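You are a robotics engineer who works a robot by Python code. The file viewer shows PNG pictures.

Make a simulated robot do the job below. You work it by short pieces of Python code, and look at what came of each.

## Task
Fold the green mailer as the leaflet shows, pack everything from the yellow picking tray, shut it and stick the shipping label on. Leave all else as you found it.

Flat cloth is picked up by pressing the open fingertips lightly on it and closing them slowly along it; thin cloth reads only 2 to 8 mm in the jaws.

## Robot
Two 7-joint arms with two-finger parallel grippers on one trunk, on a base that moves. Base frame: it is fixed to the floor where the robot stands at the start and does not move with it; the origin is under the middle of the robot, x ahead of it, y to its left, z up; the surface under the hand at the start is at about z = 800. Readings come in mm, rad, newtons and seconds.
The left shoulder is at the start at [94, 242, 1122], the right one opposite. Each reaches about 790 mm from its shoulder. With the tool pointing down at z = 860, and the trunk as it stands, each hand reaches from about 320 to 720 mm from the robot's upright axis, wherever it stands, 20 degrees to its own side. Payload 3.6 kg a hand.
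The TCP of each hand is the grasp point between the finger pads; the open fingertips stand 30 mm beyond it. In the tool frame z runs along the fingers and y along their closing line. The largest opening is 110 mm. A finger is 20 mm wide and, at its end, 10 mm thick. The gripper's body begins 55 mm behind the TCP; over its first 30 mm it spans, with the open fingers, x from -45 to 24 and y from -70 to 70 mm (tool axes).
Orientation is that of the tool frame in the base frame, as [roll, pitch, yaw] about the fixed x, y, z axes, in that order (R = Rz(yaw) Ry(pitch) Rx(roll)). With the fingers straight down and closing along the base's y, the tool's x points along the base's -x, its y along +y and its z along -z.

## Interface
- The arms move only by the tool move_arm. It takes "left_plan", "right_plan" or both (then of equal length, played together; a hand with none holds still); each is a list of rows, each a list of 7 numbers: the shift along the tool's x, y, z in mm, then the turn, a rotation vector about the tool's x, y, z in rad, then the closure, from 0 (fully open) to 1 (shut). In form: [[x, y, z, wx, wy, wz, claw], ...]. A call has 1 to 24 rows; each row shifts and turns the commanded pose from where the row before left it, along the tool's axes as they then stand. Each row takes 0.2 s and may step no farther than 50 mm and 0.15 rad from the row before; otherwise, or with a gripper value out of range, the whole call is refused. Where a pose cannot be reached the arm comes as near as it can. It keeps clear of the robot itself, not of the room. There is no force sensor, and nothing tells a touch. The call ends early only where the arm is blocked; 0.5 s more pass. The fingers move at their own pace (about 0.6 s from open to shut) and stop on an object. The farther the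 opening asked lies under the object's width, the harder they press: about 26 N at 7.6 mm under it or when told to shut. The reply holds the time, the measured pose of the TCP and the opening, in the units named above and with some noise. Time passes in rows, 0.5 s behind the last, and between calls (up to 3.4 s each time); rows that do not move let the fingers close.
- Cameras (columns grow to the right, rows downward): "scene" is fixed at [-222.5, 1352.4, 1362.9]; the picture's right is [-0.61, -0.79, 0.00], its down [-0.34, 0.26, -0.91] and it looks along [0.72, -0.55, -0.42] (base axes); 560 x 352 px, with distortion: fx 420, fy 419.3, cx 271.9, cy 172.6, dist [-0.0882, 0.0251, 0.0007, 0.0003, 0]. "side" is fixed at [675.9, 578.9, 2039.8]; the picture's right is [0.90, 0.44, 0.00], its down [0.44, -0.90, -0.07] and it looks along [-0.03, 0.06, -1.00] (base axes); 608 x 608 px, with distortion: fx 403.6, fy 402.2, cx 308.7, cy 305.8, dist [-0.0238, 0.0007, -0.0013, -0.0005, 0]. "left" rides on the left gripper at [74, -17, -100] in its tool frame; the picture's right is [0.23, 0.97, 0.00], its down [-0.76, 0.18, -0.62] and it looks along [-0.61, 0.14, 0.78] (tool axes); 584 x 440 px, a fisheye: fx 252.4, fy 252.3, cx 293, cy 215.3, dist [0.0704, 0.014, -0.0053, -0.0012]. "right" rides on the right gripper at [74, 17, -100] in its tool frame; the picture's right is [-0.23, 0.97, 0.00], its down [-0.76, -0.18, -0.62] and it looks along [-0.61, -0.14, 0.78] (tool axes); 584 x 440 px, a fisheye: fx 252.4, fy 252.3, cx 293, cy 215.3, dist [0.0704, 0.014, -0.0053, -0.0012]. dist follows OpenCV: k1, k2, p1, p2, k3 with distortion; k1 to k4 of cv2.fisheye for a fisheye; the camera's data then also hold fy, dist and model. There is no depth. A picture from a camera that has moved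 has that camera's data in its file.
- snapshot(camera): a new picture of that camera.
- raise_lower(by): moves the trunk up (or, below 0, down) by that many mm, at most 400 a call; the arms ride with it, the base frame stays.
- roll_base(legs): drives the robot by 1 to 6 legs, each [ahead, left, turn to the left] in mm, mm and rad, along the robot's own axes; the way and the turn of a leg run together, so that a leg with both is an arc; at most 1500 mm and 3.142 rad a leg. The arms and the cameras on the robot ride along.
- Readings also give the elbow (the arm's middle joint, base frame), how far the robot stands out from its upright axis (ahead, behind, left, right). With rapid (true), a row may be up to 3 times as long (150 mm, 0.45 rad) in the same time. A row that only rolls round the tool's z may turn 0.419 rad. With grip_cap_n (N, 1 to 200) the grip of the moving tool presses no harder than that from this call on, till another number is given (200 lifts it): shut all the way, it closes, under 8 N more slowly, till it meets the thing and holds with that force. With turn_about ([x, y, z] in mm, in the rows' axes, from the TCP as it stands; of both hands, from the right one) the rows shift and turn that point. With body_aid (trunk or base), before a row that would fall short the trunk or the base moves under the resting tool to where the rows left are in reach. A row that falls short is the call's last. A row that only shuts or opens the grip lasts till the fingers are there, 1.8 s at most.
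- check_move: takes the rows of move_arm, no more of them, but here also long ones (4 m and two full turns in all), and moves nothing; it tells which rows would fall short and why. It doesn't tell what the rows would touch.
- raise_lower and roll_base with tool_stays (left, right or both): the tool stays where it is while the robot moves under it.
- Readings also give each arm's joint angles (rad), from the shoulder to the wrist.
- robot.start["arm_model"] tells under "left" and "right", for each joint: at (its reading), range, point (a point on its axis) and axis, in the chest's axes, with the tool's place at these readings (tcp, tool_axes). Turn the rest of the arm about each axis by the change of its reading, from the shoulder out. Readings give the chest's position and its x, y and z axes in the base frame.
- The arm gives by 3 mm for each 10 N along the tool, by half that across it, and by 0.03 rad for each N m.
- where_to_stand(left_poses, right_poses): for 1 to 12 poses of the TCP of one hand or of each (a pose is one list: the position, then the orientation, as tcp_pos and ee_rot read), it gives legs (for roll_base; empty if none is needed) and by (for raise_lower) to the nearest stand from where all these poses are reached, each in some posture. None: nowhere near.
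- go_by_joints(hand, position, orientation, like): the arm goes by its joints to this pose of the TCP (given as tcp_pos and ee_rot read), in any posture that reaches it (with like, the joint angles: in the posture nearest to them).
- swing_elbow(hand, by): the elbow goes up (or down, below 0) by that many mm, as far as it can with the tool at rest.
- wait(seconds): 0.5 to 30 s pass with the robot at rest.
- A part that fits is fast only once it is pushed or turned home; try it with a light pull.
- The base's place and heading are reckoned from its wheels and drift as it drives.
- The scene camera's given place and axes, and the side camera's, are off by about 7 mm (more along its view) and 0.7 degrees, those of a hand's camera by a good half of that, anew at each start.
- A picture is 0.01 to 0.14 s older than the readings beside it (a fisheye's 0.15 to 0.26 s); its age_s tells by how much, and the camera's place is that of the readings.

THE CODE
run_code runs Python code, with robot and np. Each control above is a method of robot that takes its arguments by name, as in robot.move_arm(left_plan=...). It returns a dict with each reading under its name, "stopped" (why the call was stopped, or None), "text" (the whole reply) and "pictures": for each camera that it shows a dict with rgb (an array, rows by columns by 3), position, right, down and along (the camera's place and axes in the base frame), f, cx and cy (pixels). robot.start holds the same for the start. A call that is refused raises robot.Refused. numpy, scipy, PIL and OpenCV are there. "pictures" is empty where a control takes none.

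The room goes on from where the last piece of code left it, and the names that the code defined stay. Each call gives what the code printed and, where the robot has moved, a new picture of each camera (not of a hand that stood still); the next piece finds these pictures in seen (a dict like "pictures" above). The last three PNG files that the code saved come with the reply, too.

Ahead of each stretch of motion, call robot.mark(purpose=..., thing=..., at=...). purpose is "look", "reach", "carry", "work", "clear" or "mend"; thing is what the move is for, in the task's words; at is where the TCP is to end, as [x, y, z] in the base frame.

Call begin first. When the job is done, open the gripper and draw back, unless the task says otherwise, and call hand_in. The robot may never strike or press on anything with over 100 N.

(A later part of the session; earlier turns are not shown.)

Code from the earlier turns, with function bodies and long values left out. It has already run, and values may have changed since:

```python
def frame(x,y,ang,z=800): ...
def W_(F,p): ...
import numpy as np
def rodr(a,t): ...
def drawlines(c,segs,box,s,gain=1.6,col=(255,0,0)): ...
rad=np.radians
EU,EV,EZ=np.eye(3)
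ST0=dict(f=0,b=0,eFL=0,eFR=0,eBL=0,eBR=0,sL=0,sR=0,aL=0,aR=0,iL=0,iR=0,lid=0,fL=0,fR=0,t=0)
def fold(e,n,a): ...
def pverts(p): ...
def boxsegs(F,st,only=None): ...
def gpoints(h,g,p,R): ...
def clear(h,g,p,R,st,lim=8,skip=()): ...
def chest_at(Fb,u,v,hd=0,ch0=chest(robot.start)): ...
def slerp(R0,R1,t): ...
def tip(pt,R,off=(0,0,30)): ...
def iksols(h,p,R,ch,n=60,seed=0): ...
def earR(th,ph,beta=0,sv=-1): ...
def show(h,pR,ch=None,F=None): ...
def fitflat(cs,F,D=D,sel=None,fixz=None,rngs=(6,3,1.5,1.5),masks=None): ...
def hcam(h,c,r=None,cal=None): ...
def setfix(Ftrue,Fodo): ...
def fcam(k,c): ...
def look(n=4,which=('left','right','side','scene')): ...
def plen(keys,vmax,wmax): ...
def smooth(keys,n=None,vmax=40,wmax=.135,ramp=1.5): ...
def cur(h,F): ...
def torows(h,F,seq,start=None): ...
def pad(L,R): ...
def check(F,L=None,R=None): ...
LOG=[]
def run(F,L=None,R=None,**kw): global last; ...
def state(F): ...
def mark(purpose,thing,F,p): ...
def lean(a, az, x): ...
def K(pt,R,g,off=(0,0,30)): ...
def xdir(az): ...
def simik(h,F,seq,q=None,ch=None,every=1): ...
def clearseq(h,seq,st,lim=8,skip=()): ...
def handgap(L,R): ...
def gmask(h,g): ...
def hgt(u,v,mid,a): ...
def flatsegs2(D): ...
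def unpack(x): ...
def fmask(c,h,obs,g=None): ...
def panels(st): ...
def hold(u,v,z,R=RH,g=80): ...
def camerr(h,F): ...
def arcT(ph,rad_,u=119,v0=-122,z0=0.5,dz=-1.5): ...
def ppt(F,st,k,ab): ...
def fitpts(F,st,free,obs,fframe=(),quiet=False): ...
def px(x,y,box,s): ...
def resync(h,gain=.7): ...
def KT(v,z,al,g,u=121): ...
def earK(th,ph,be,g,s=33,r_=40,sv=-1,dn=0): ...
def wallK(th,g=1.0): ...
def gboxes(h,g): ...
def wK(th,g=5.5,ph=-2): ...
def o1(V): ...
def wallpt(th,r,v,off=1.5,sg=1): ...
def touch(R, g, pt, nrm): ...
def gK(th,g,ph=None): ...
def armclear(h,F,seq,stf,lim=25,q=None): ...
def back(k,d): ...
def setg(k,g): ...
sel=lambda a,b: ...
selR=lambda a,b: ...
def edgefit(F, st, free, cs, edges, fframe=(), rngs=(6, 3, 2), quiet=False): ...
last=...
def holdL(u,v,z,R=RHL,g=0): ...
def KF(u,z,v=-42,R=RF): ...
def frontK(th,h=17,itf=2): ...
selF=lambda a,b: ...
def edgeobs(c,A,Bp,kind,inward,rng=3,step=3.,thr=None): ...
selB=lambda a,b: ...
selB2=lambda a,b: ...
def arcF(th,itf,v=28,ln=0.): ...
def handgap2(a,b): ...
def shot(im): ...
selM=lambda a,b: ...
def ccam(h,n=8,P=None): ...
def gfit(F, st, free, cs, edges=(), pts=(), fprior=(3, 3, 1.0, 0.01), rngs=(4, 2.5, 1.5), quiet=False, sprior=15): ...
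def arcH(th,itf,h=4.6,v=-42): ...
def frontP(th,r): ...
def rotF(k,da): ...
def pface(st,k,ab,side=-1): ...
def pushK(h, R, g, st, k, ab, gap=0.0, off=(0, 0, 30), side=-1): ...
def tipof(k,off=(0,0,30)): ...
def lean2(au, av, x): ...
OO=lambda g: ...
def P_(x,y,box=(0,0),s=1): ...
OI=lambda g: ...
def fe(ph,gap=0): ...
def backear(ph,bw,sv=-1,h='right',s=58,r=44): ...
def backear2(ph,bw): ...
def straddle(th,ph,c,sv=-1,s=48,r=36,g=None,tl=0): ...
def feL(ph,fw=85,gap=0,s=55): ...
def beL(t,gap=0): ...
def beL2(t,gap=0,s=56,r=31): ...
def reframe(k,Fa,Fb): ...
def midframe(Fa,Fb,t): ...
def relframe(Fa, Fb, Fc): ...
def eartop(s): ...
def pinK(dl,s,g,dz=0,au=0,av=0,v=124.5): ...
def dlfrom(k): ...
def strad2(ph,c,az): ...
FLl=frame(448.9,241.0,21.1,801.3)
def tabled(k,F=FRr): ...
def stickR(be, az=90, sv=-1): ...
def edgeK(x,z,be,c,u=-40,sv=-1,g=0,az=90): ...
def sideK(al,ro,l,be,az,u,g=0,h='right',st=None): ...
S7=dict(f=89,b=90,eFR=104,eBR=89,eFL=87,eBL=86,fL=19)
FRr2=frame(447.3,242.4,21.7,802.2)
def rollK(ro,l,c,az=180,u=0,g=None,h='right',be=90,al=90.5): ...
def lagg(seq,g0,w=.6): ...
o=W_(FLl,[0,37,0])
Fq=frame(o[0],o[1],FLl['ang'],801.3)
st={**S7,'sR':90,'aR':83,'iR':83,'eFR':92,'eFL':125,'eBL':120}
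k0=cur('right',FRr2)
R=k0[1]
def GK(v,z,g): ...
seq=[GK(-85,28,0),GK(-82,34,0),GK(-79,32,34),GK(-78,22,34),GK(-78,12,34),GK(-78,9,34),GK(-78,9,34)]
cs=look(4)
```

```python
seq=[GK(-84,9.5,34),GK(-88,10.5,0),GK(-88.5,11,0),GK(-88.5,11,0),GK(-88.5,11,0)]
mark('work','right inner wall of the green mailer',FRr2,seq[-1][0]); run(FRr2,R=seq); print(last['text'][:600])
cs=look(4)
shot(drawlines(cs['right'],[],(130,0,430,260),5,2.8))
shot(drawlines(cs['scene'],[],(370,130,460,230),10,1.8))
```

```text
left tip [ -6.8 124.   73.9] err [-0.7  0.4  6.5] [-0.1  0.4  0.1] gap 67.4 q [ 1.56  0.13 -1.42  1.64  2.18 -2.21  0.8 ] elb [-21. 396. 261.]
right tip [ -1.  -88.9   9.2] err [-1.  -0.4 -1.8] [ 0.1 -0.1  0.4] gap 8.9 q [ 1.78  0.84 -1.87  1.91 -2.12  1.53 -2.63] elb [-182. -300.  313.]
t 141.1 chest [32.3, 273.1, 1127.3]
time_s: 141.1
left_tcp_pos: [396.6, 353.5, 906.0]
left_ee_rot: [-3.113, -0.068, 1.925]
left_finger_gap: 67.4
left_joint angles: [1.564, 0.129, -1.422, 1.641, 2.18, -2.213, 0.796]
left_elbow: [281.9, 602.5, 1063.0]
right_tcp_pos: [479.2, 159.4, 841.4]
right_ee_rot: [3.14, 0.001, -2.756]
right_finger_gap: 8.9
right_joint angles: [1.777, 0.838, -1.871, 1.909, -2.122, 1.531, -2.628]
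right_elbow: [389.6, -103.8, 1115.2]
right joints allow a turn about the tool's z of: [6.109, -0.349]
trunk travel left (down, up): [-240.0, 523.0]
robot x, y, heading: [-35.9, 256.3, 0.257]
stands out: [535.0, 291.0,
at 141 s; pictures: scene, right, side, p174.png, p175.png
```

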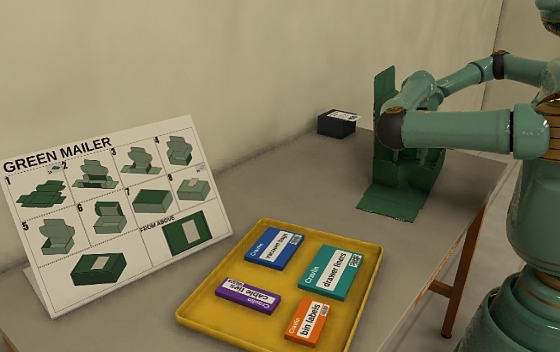

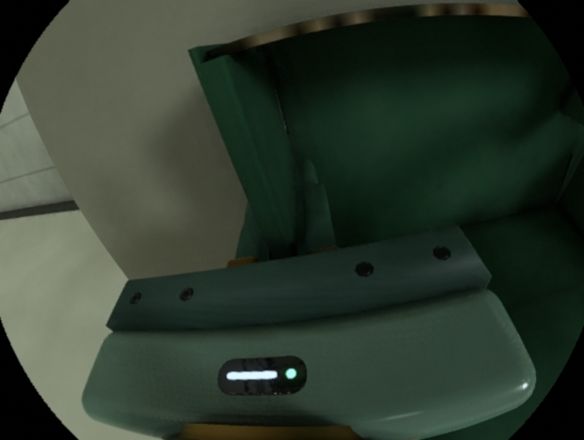

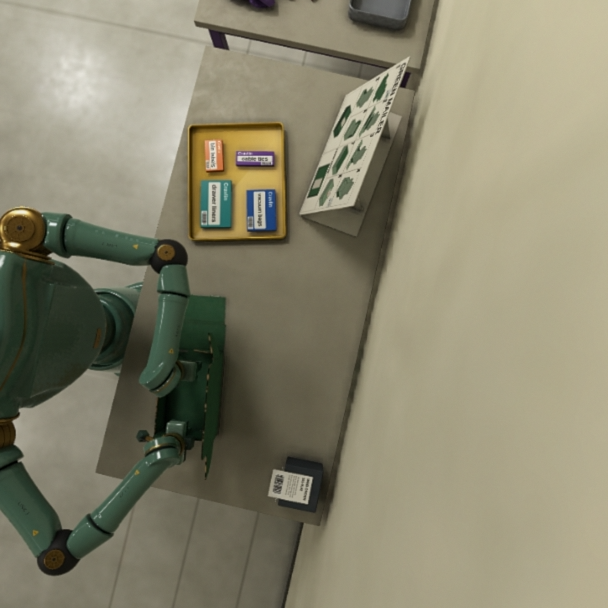

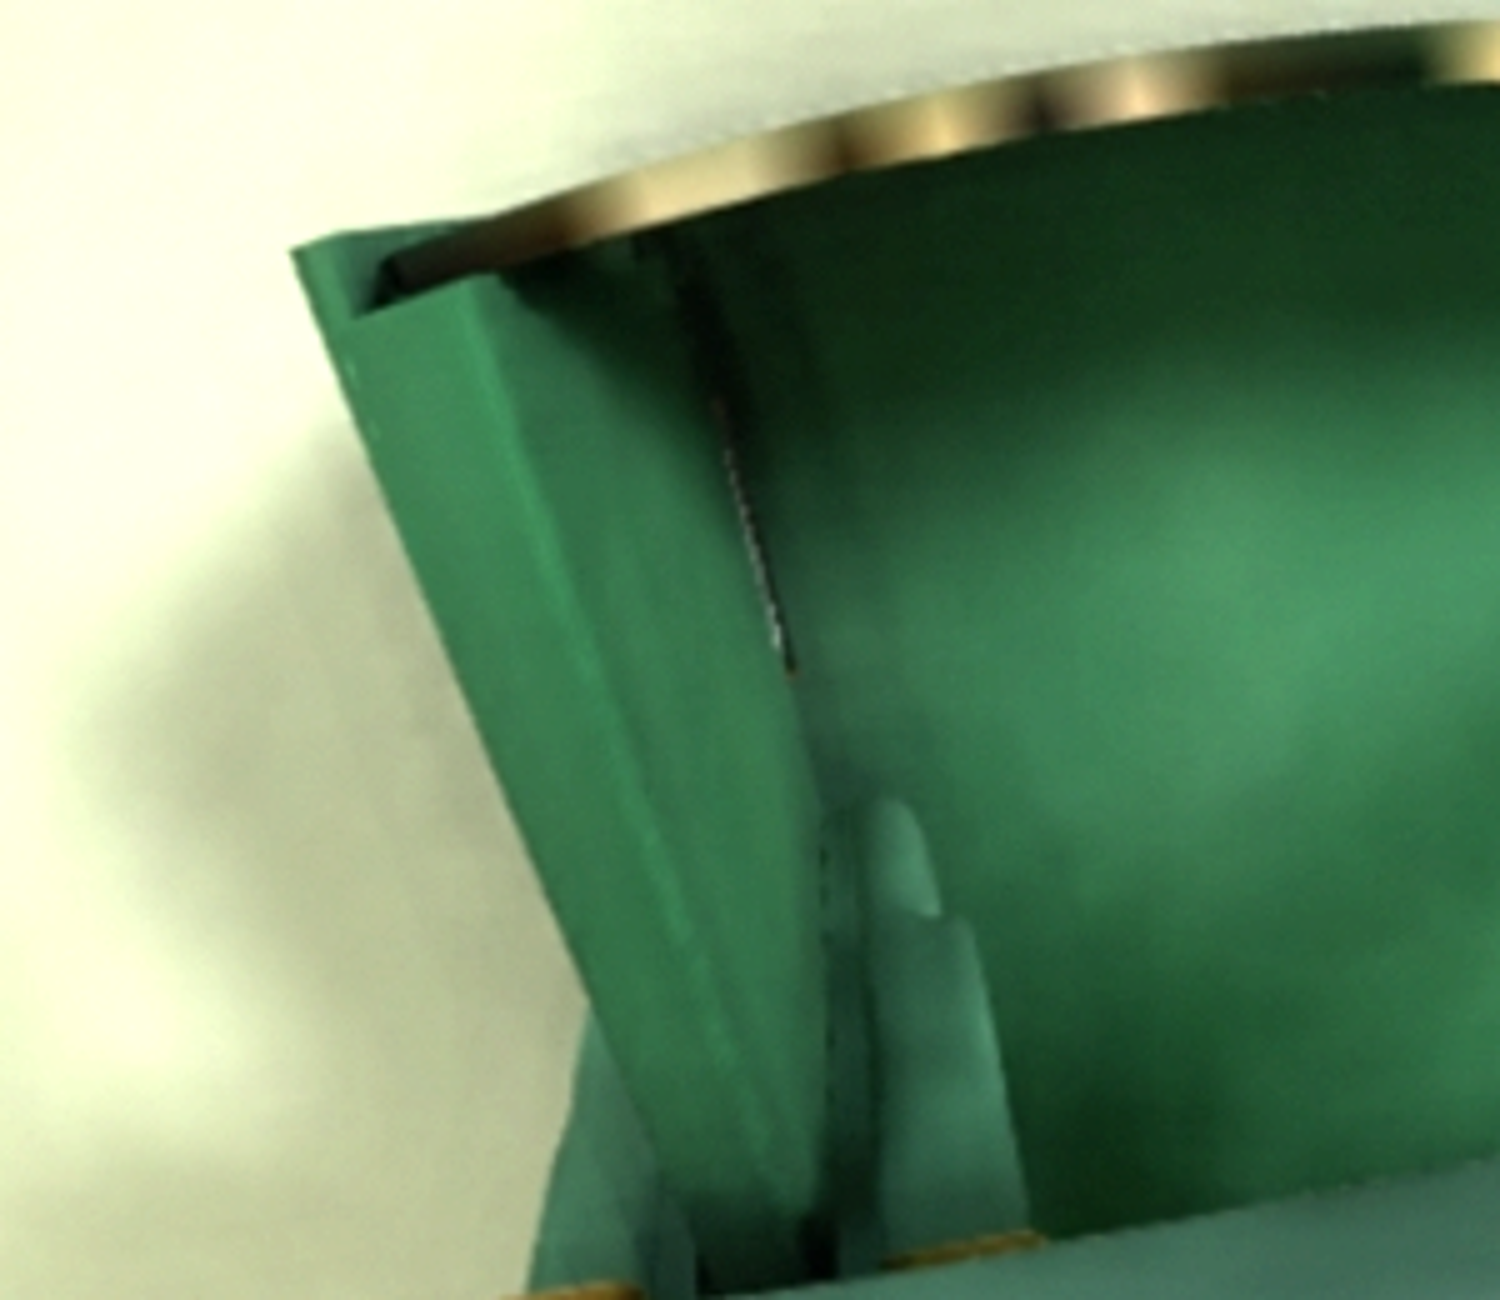

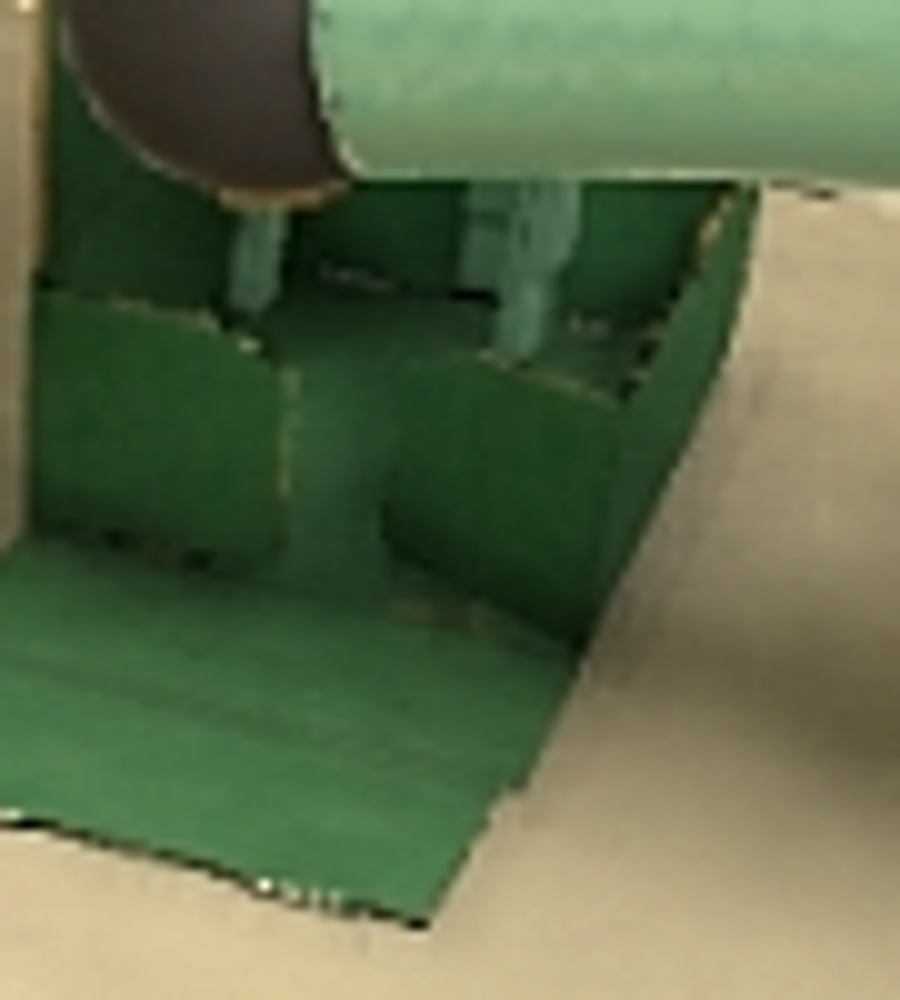

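```python
print(last['text'][600:]); print([k for k in last])
for c_,r_ in LOG[-4:]: print([l for l in r_['text'].split('\n') if not any(l.startswith(x) for x in ('left','right','time','chest','trunk','robot','stands'))])
cs=look(16,['right','scene'])
shot(drawlines(cs['right'],[],(255,70,315,150),16,3.5))
shot(drawlines(cs['right'],[],(180,30,260,90),16,3.0))
```

```text
311.0, 526.0]
chest position: [32.3, 273.1, 1127.3]
chest axes: [[0.9456, 0.2523, -0.2053], [-0.2578, 0.9662, 0.0001], [0.1984, 0.0528, 0.9787]]
['stopped', 'text', 'time_s', 'left_tcp_pos', 'left_ee_rot', 'left_finger_gap', 'left_joint angles', 'left_elbow', 'right_tcp_pos', 'right_ee_rot', 'right_finger_gap', 'right_joint angles', 'right_elbow', "right joints allow a turn about the tool's z of", 'trunk travel left (down, up)', 'robot x, y, heading', 'stands out', 'chest position', 'chest axes', 'pictures']
[]
[]
[]
[]
at 141 s; pictures: p176.png, p177.png
```

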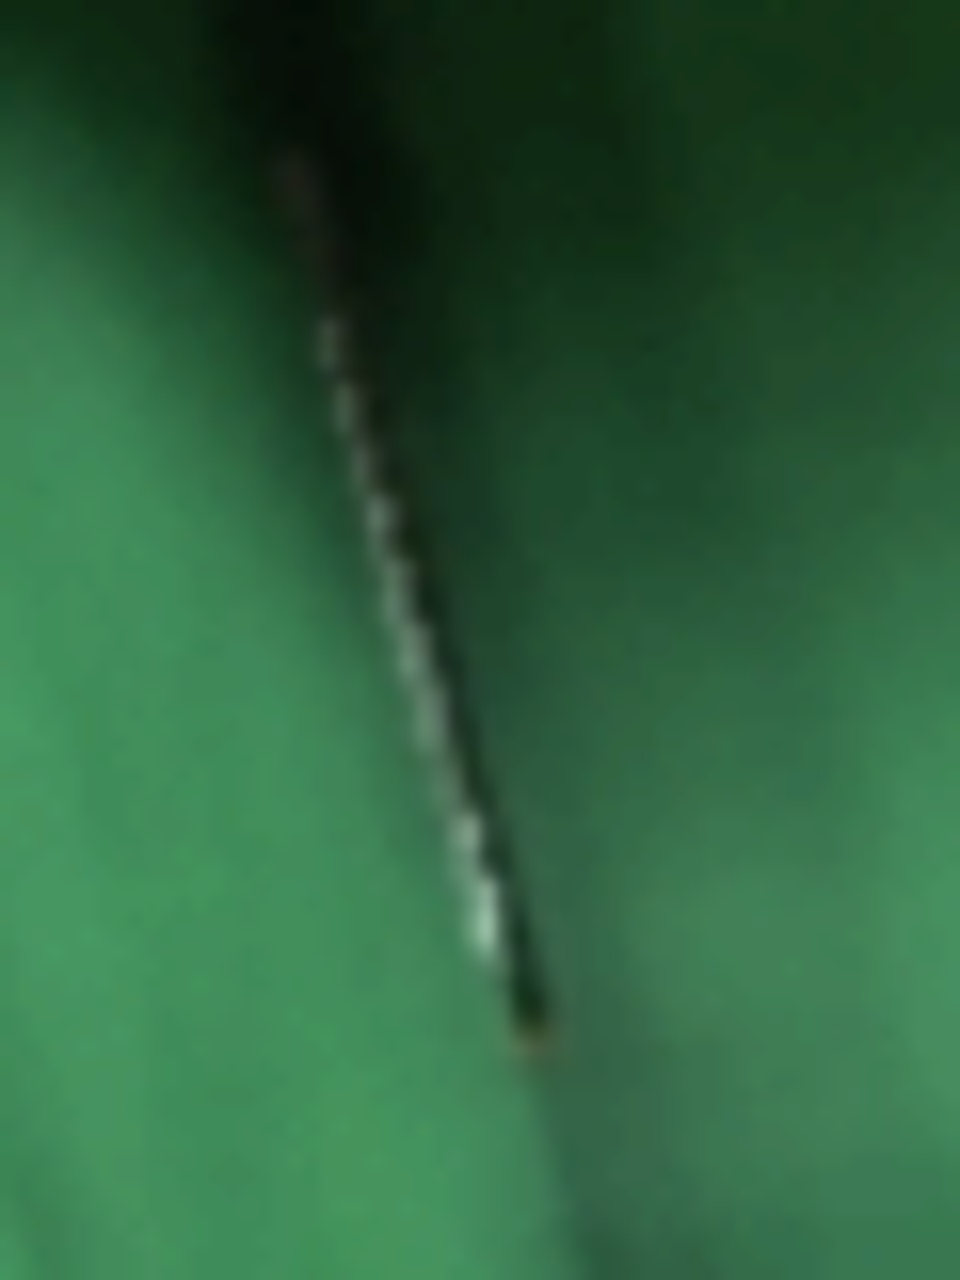

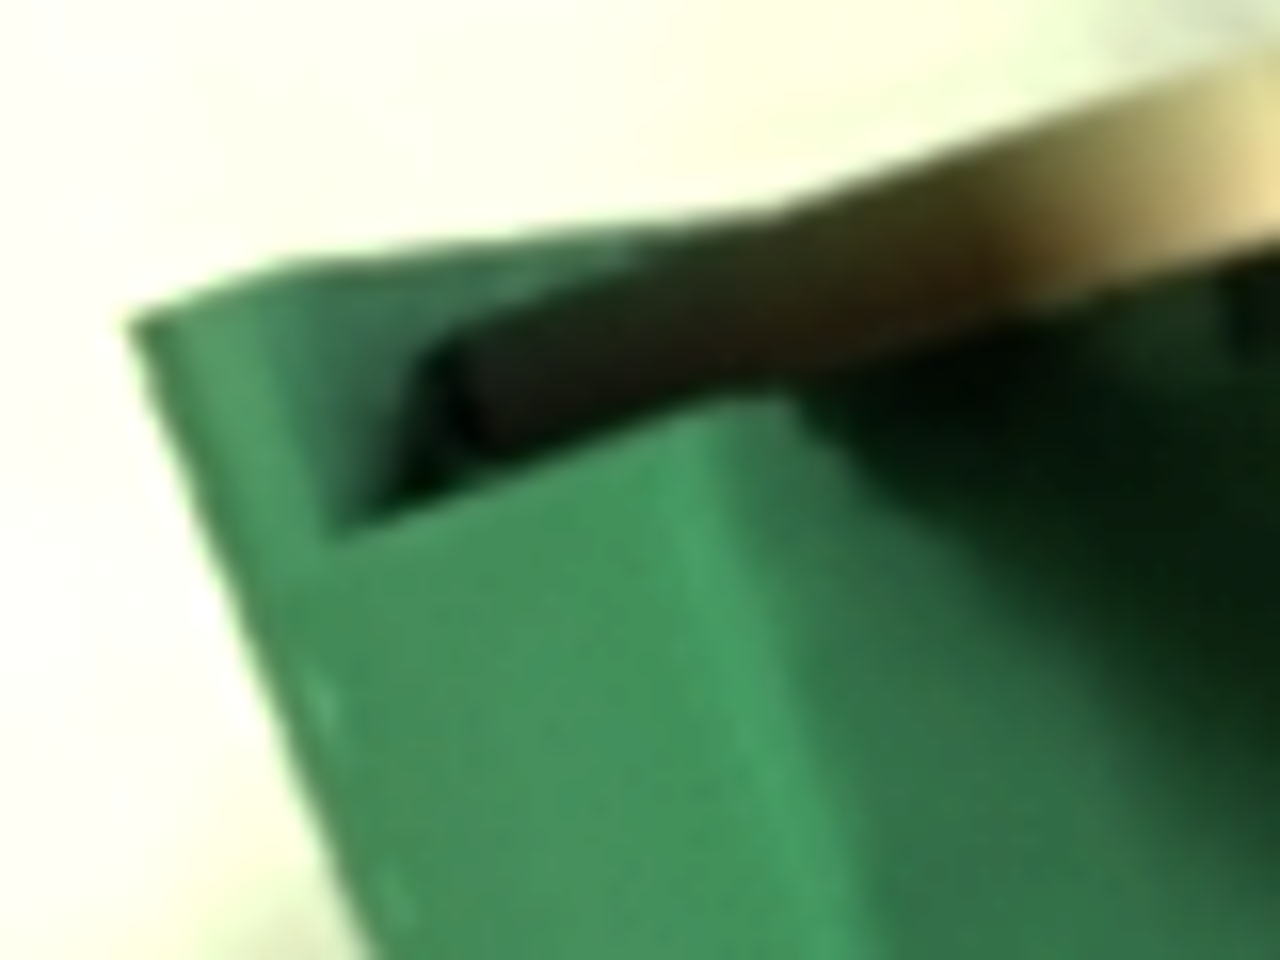

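```python
cs=look(8)
o=W_(FLl,[-2,35,0]); Fq=frame(o[0],o[1],FLl['ang']+.5,801.3)
S8=dict(f=89,b=86,eFR=90,eBR=90,eFL=122,eBL=88,fL=17,sR=90,aR=90,iR=90)
im=drawlines(cs['left'],boxsegs(Fq,S8),(0,0,584,330),3,2.2); shot(im)
shot(drawlines(cs['side'],boxsegs(Fq,S8),(120,280,270,500),5,1.8))
```

```text
at 141 s; pictures: p178.png, p179.png
```

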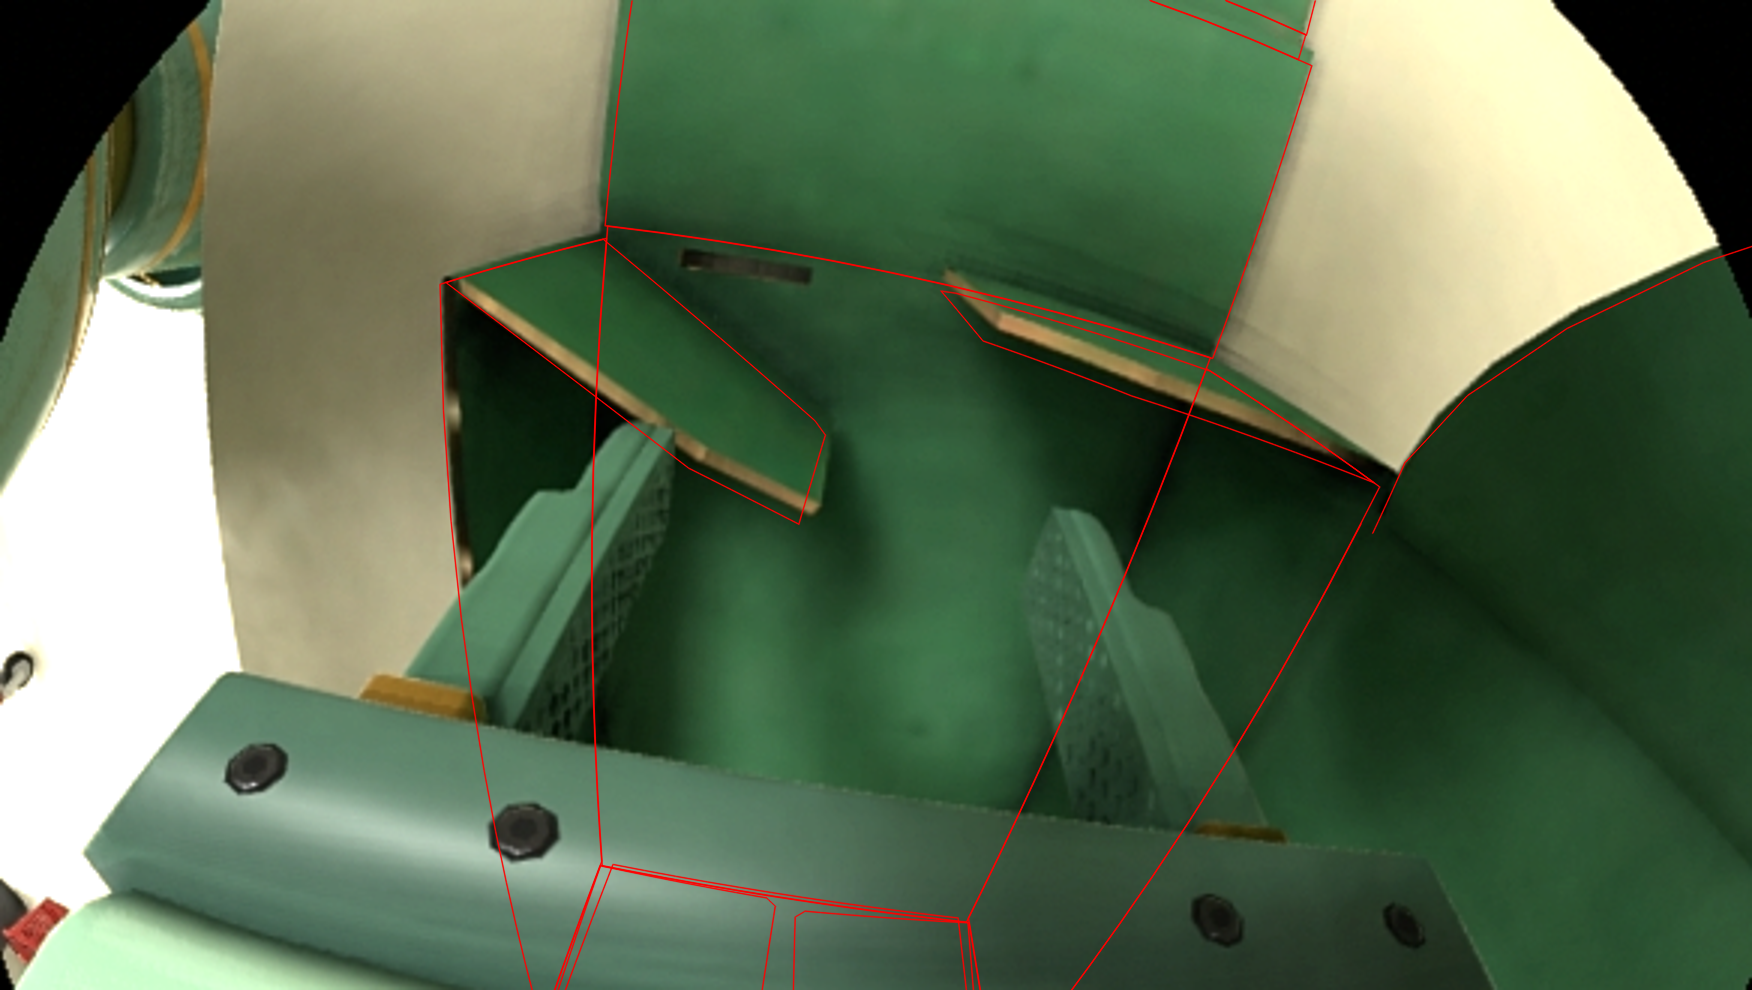

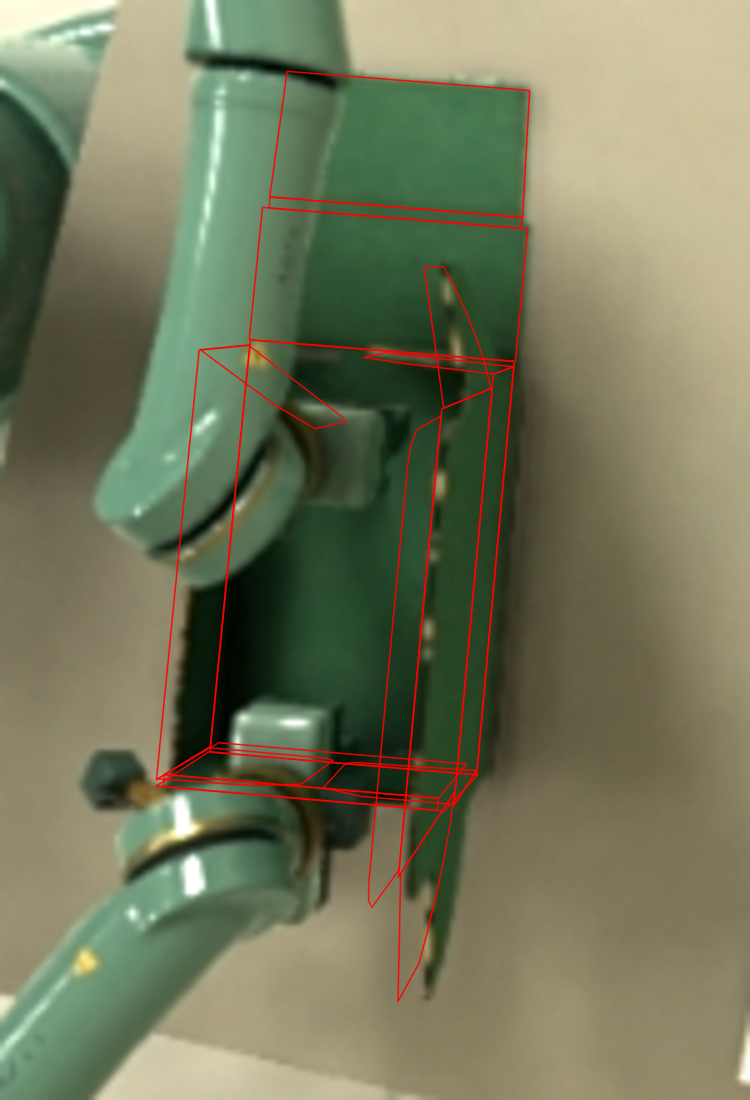

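```python
ptsL=[('left','eFL',3,P_(816,508,s=3)),('left','eFL',4,P_(703,453,s=3)),('left','f',(80.2,122),P_(450,279,s=3)),('left','eBL',3,P_(1000,322,s=3)),('left','eBL',4,P_(1160,381,s=3)),('left','eBL',2,P_(948,273,s=3)),('left','b',(80.2,122),P_(1398,472,s=3)),('left','sL',(81.5,82),P_(1313,52,s=3))]
EL=[('left','sL',(3,-82),(50,-82),1),('left','sL',(3,82),(80,82),1)]
F14,s=gfit(Fq,dict(S8,b=83,eBL=85),['f','b','eFL','eBL'],cs,EL,ptsL,fprior=(4,4,2,1),rngs=(4,3,2)); print(F14['o'],F14['ang'],tipof(cur('right',F14)))
F14=frame(F14['o'][0],F14['o'][1],F14['ang'],801.5)
S8.update(f=88,b=83,eFL=92,eBL=85)
def tiltK(k,ga,piv=np.array([0,-126.5,-2.4])):
    T=rodr(EU,rad(ga)); return (piv+T@(k[0]-piv),T@k[1],k[2])
GA=7.5
k0=cur('left',F14); print(tipof(k0))
kS=edgeK(165.5,-22,40.5,15,u=-8,sv=1,az=180)
keys=[k0,(k0[0]+[-6,3,26],k0[1],60),K([-34,135,108],stickR(86,110,1),30),K([-30,225,92],stickR(68,145,1),0),K([-16,312,40],stickR(48,172,1),0),K([-9,322,-14],stickR(41,180,1),0),kS]
Lr=smooth(keys,vmax=38); n=len(Lr)
ga=GA*np.clip((np.arange(1,n+1)-3)/7,0,1); ga=GA*(lambda t:t*t*(3-2*t))(ga/GA)
kR=cur('right',F14)
Ls=[tiltK(k,g_) for k,g_ in zip(Lr,ga)]; Rs=[tiltK(kR,g_) for g_ in ga]
for a,b,g_ in zip(Lr,Ls,ga): print(round(g_,1),tipof(b),[c for c in clear('left',a[2],a[0],a[1],{**S8,'sL':-2.5,'aL':-.5,'iL':-.5},lim=14) if not c.startswith('table')],round(gpoints('left',b[2],b[0],b[1])[:,2].min()+2.4))
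print(handgap(Ls,Rs)); check(F14,L=Ls,R=Rs); simik('left',F14,Ls,every=4); armclear('left',F14,Ls[:8],S8,lim=25)
```

```text
{'f': 91.4, 'b': 83.9, 'eFL': 120.6, 'eBL': 86.3} dF [0.05 2.32 0.5  2.15] n [6, 11] med 0.27 ptres [ 0.1  0.   1.1  0.6 -1.5 -0.6  0.7 -0.2 -1.1 -0.1 -1.1  0.2  0.4  2.1 -0.  -0.5]
[433.63 275.11 803.45] 22.100316844902633 [  -0.3 -123.9    9.8]
[-4.7 88.3 68. ]
0.0 [-7.4 89.3 82.4] [] 83
0.0 [-16.   95.6  98.9] [] 100
0.0 [-25.7 108.9 104.7] [] 107
0.4 [-32.8 124.8 109.4] [] 111
1.5 [-34.2 138.4 114.8] [] 116
3.0 [-34.2 151.  121.1] [] 121
4.5 [-33.7 164.1 127.5] [] 127
6.0 [-32.8 178.1 133.2] [] 133
7.1 [-31.5 193.6 136.9] [] 136
7.5 [-29.9 211.1 136.9] [] 136
7.5 [-28.4 231.9 133.3] [] 131
7.5 [-25.7 255.3 127.2] [] 124
7.5 [-22.1 277.8 117.8] [] 114
7.5 [-18.1 296.2 104.7] [] 101
7.5 [-13.7 309.2  83.1] [] 79
7.5 [ -9.2 319.4  47.5] [] 43
7.5 [ -8.1 300.9  22.1] ['iL:tip-:13'] 18
7.5 [ -8.  287.1  14.8] ['iL:fing-:6'] 10
[86, 101, 118, 138, 155, 175, 196, 211, 229, 249, 274, 303, 332, 353, 367, 382, 368, 356]
left 18 rows, max step 39.1 0.128
right 18 rows, max step 1.2 0.028
every row is in reach
0 [ 1.62  0.14 -1.46  1.66  2.2  -2.17  0.79] 0.0 [-15. 362. 276.]
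4 [ 1.75  0.4  -1.51  2.    2.18 -1.9   1.17] 0.0 [-15. 442. 317.]
8 [ 1.8   0.68 -1.49  2.17  2.17 -1.72  1.43] 0.0 [-44. 527. 330.]
12 [ 1.57  1.17 -1.37  2.27  2.1  -1.39  1.29] 0.0 [-144.  642.  297.]
16 [ 1.21  1.28 -1.4   2.1   2.04 -0.91  0.92] 0.0 [-187.  662.  263.]
17 [ 1.2   1.24 -1.41  2.1   1.98 -0.88  0.96] 0.0 [-178.  656.  255.]
at 141 s; pictures: scene, side
```

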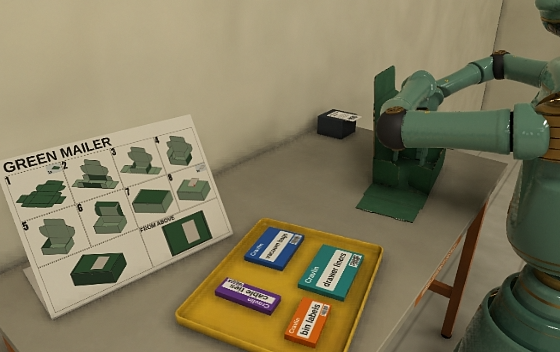

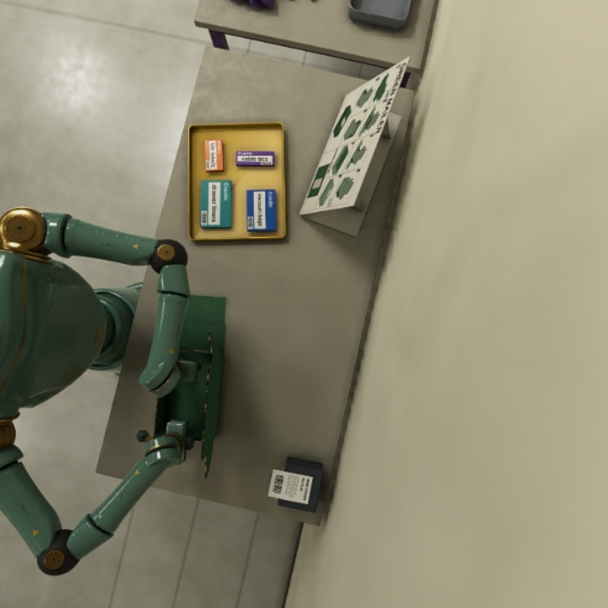

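```python
import inspect
for i,(l,r) in enumerate(zip(Ls,Rs)):
    print(i,np.round(tipof(l),1),np.round(l[1][:,2],2),round(l[2],1),'|',np.round(tipof(r),1),round(r[2],1))
```

```text
0 [-7.4 89.3 82.4] [-0.02  0.07 -1.  ] 64.4 | [  -0.3 -123.9   11.7] 0
1 [-16.   95.6  98.9] [-0.02  0.04 -1.  ] 54.4 | [  -0.3 -123.9   11.7] 0
2 [-25.7 108.9 104.7] [-0.02 -0.   -1.  ] 45.0 | [  -0.3 -123.9   11.7] 0
3 [-32.8 124.8 109.4] [-0.01 -0.04 -1.  ] 35.5 | [  -0.3 -124.    11.7] 0
4 [-34.2 138.4 114.8] [-0.01 -0.07 -1.  ] 27.6 | [  -0.3 -124.3   11.8] 0
5 [-34.2 151.  121.1] [-0.02 -0.1  -0.99] 22.0 | [  -0.3 -124.7   11.8] 0
6 [-33.7 164.1 127.5] [-0.02 -0.13 -0.99] 16.4 | [  -0.3 -125.1   11.9] 0
7 [-32.8 178.1 133.2] [-0.02 -0.17 -0.99] 10.8 | [  -0.3 -125.4   11.9] 0
8 [-31.5 193.6 136.9] [-0.01 -0.21 -0.98] 5.2 | [  -0.3 -125.7   11.9] 0
9 [-29.9 211.1 136.9] [-0.   -0.26 -0.97] 0.0 | [  -0.3 -125.8   11.9] 0
10 [-28.4 231.9 133.3] [-0.01 -0.33 -0.94] 0.0 | [  -0.3 -125.8   11.9] 0
11 [-25.7 255.3 127.2] [-0.02 -0.4  -0.92] 0.0 | [  -0.3 -125.8   11.9] 0
12 [-22.1 277.8 117.8] [-0.02 -0.47 -0.88] 0.0 | [  -0.3 -125.8   11.9] 0
13 [-18.1 296.2 104.7] [-0.01 -0.54 -0.84] 0.0 | [  -0.3 -125.8   11.9] 0
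14 [-13.7 309.2  83.1] [-0.  -0.6 -0.8] 0.0 | [  -0.3 -125.8   11.9] 0
15 [ -9.2 319.4  47.5] [-0.   -0.66 -0.75] 0.0 | [  -0.3 -125.8   11.9] 0
16 [ -8.1 300.9  22.1] [ 0.   -0.67 -0.74] 0.0 | [  -0.3 -125.8   11.9] 0
17 [ -8.  287.1  14.8] [ 0.   -0.67 -0.74] 0.0 | [  -0.3 -125.8   11.9] 0
at 141 s; pictures: none, as the robot has not moved
```

```python
print(tipof(cur('right',F14)),tipof(cur('left',F14)))
mark('reach','left side flap of the green mailer',F14,Ls[-1][0])
run(F14,L=Ls[:16],R=Rs[:16])
cs=look(3)
```

```text
[  -0.3 -123.9   11.7] [-4.7 88.3 68. ]
left tip [-10.2 319.4  47.8] err [-1.  -0.   0.3] [ 0.  -0.1  0.1] gap 0.0 q [ 1.04  1.34 -1.13  2.15  2.1  -1.05  0.96] elb [-207.  671.  263.]
right tip [  -1.3 -125.8    9.9] err [-1.2  0.3 -2. ] [-0.6 -0.2 -0. ] gap 8.9 q [ 1.76  0.91 -1.85  1.9  -2.    1.43 -2.69] elb [-201. -347.  308.]
t 145.2 chest [33.6, 274.2, 1124.9]
at 145 s; pictures: scene, right, left, side
```

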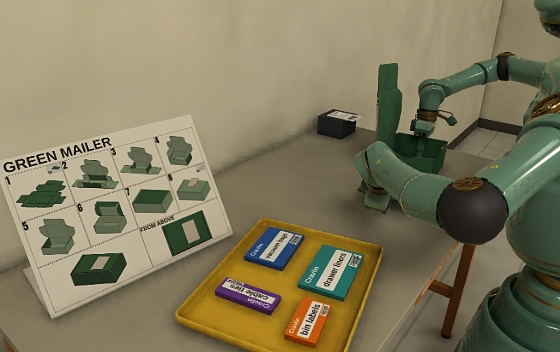

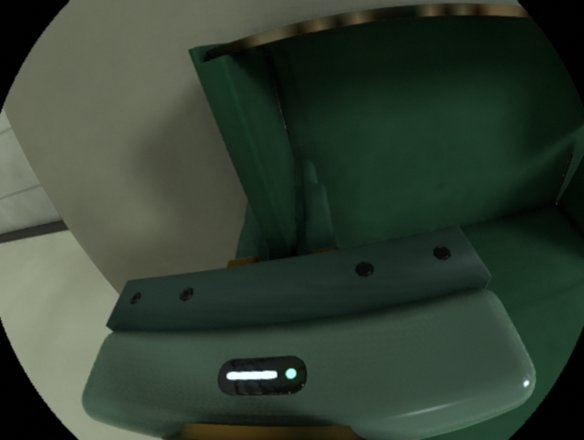

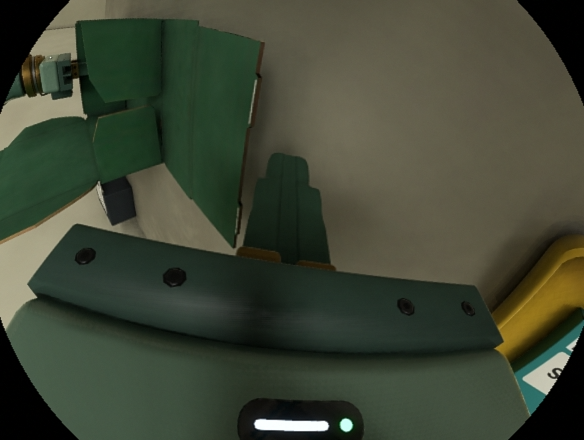

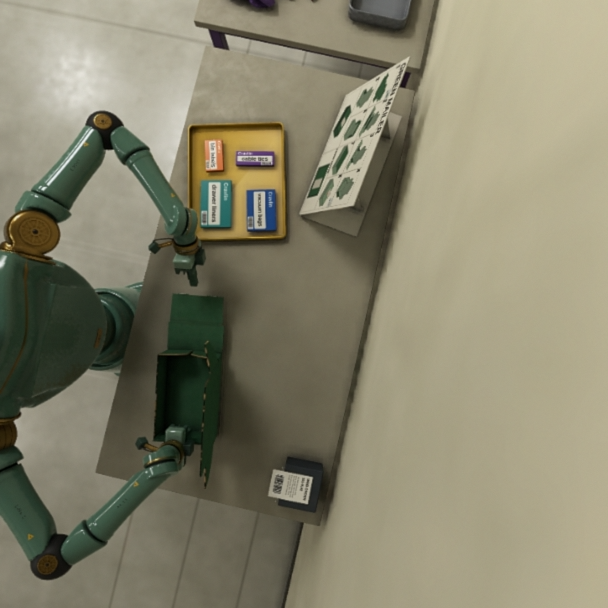

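```python
def tiltsegs(F,st,ga,only=None):
    T=rodr(EU,rad(ga)); piv=np.array([0,-126.5,-2.4]); S=[]
    for k,p in panels(st).items():
        if only and k not in only: continue
        V=W_(F,piv+(pverts(p)-piv)@T.T); S+=[(V[i],V[(i+1)%len(V)]) for i in range(len(V))]
    return S
st={**S8,'f':91,'b':84,'eFL':90,'eBL':86}
shot(drawlines(cs['left'],tiltsegs(F14,st,7.5,['base','sL','aL','iL','eFL','eBL']),(40,0,360,280),4,gain=1.8))
shot(drawlines(cs['left'],tiltsegs(F14,st,4,['base','sL','aL','iL','eFL','eBL']),(40,0,360,280),4,gain=1.8))
```

```text
at 145 s; pictures: p180.png, p181.png
```

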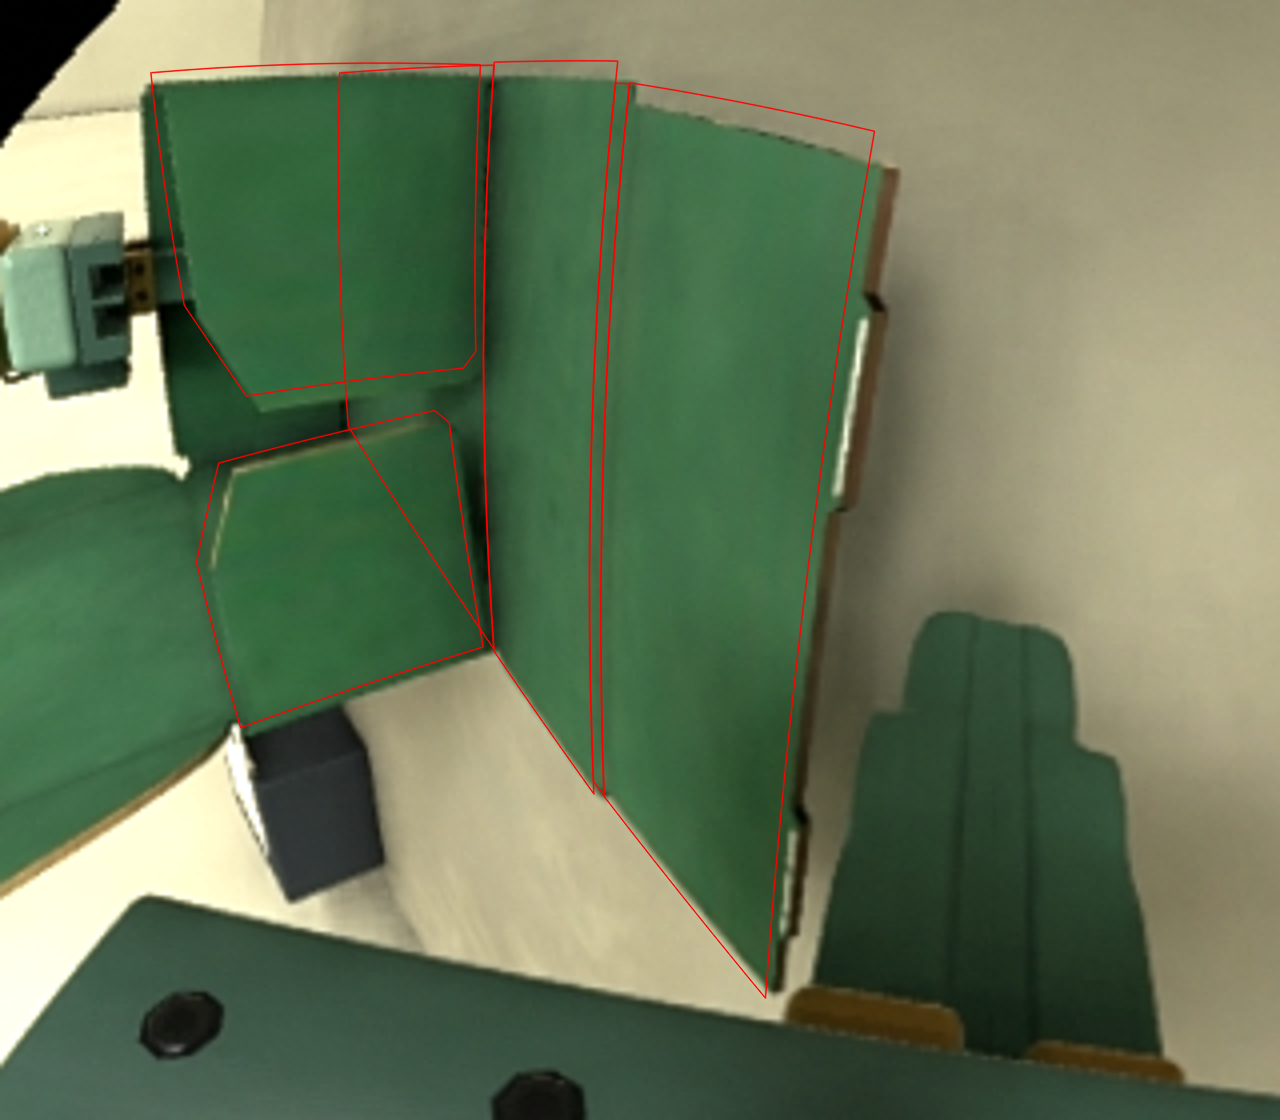

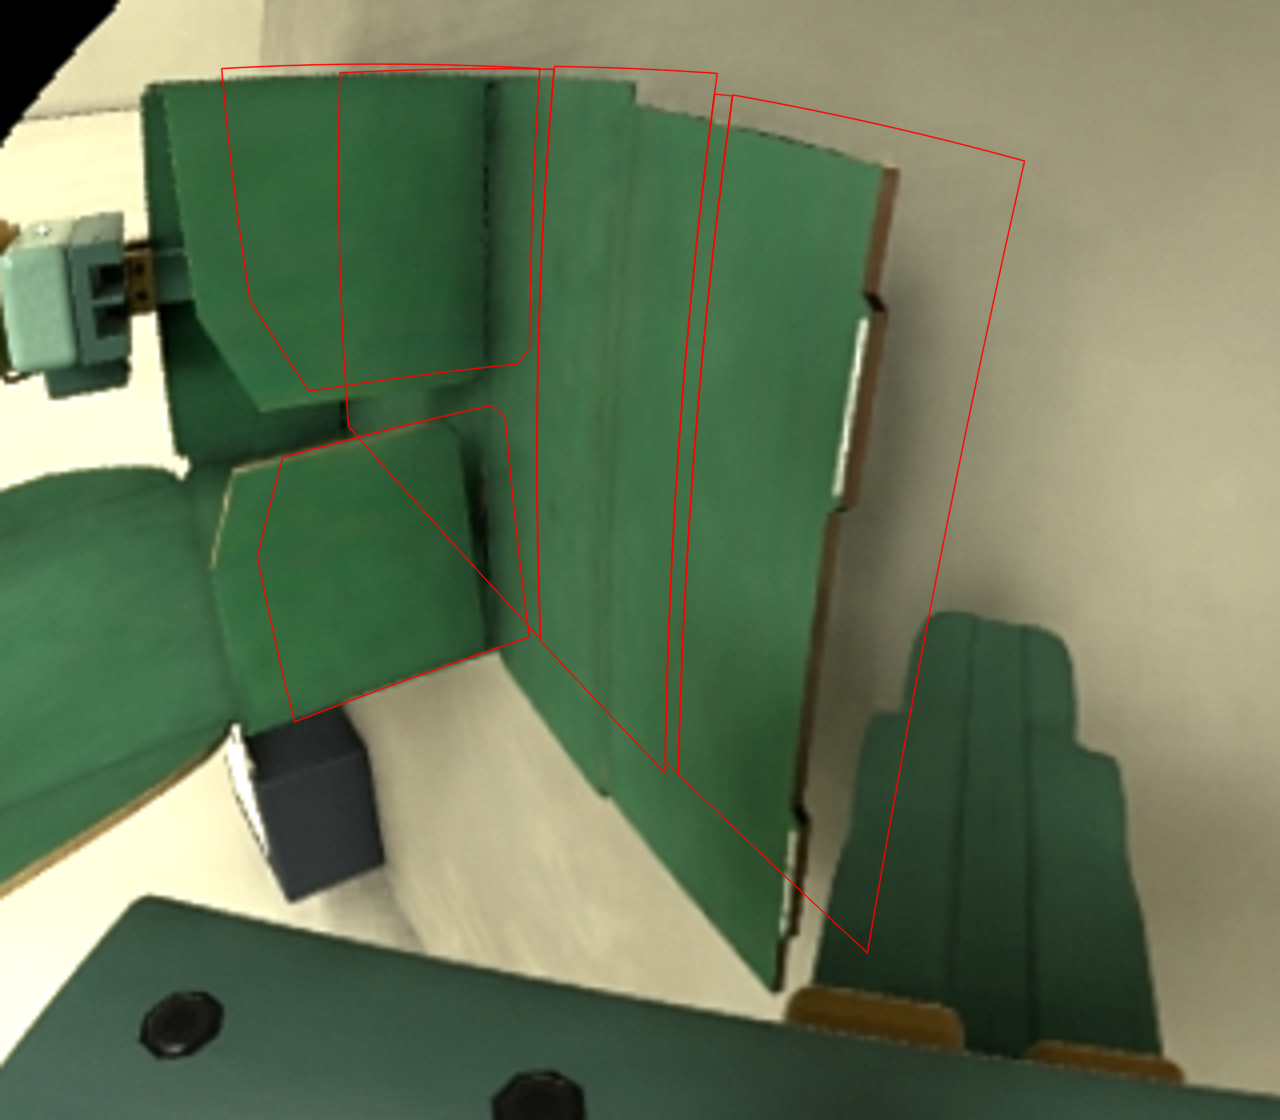

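```python
print(cs['left'].keys()); print(F14)
st={**S8,'f':91,'b':84,'eFL':90,'eBL':86}; print(st, ST0)
shot(drawlines(cs['left'],tiltsegs(F14,st,7.3,['b','lid','fL','t']),(0,60,200,280),5,gain=1.8))
shot(drawlines(cs['side'],tiltsegs(F14,st,7.3,['b','lid','fL','fR','t','iL','sL','f']),(140,280,250,500),5,gain=1.8))
shot(drawlines(cs['scene'],tiltsegs(F14,st,7.3,['b','lid','fL','fR','t','iL','sL','f']),(350,50,470,220),6,gain=1.8))
```

```text
dict_keys(['position', 'right', 'down', 'along', 'f', 'cx', 'cy', 'fy', 'dist', 'model', 'age_s', 'rgb'])
{'o': array([433.63, 275.11, 801.5 ]), 'u': array([0.93, 0.38, 0.  ]), 'v': array([-0.38,  0.93,  0.  ]), 'ang': np.float64(22.100316844902633)}
{'f': 91, 'b': 84, 'eFR': 90, 'eBR': 90, 'eFL': 90, 'eBL': 86, 'fL': 17, 'sR': 90, 'aR': 90, 'iR': 90} {'f': 0, 'b': 0, 'eFL': 0, 'eFR': 0, 'eBL': 0, 'eBR': 0, 'sL': 0, 'sR': 0, 'aL': 0, 'aR': 0, 'iL': 0, 'iR': 0, 'lid': 0, 'fL': 0, 'fR': 0, 't': 0}
at 145 s; pictures: p182.png, p183.png, p184.png
```

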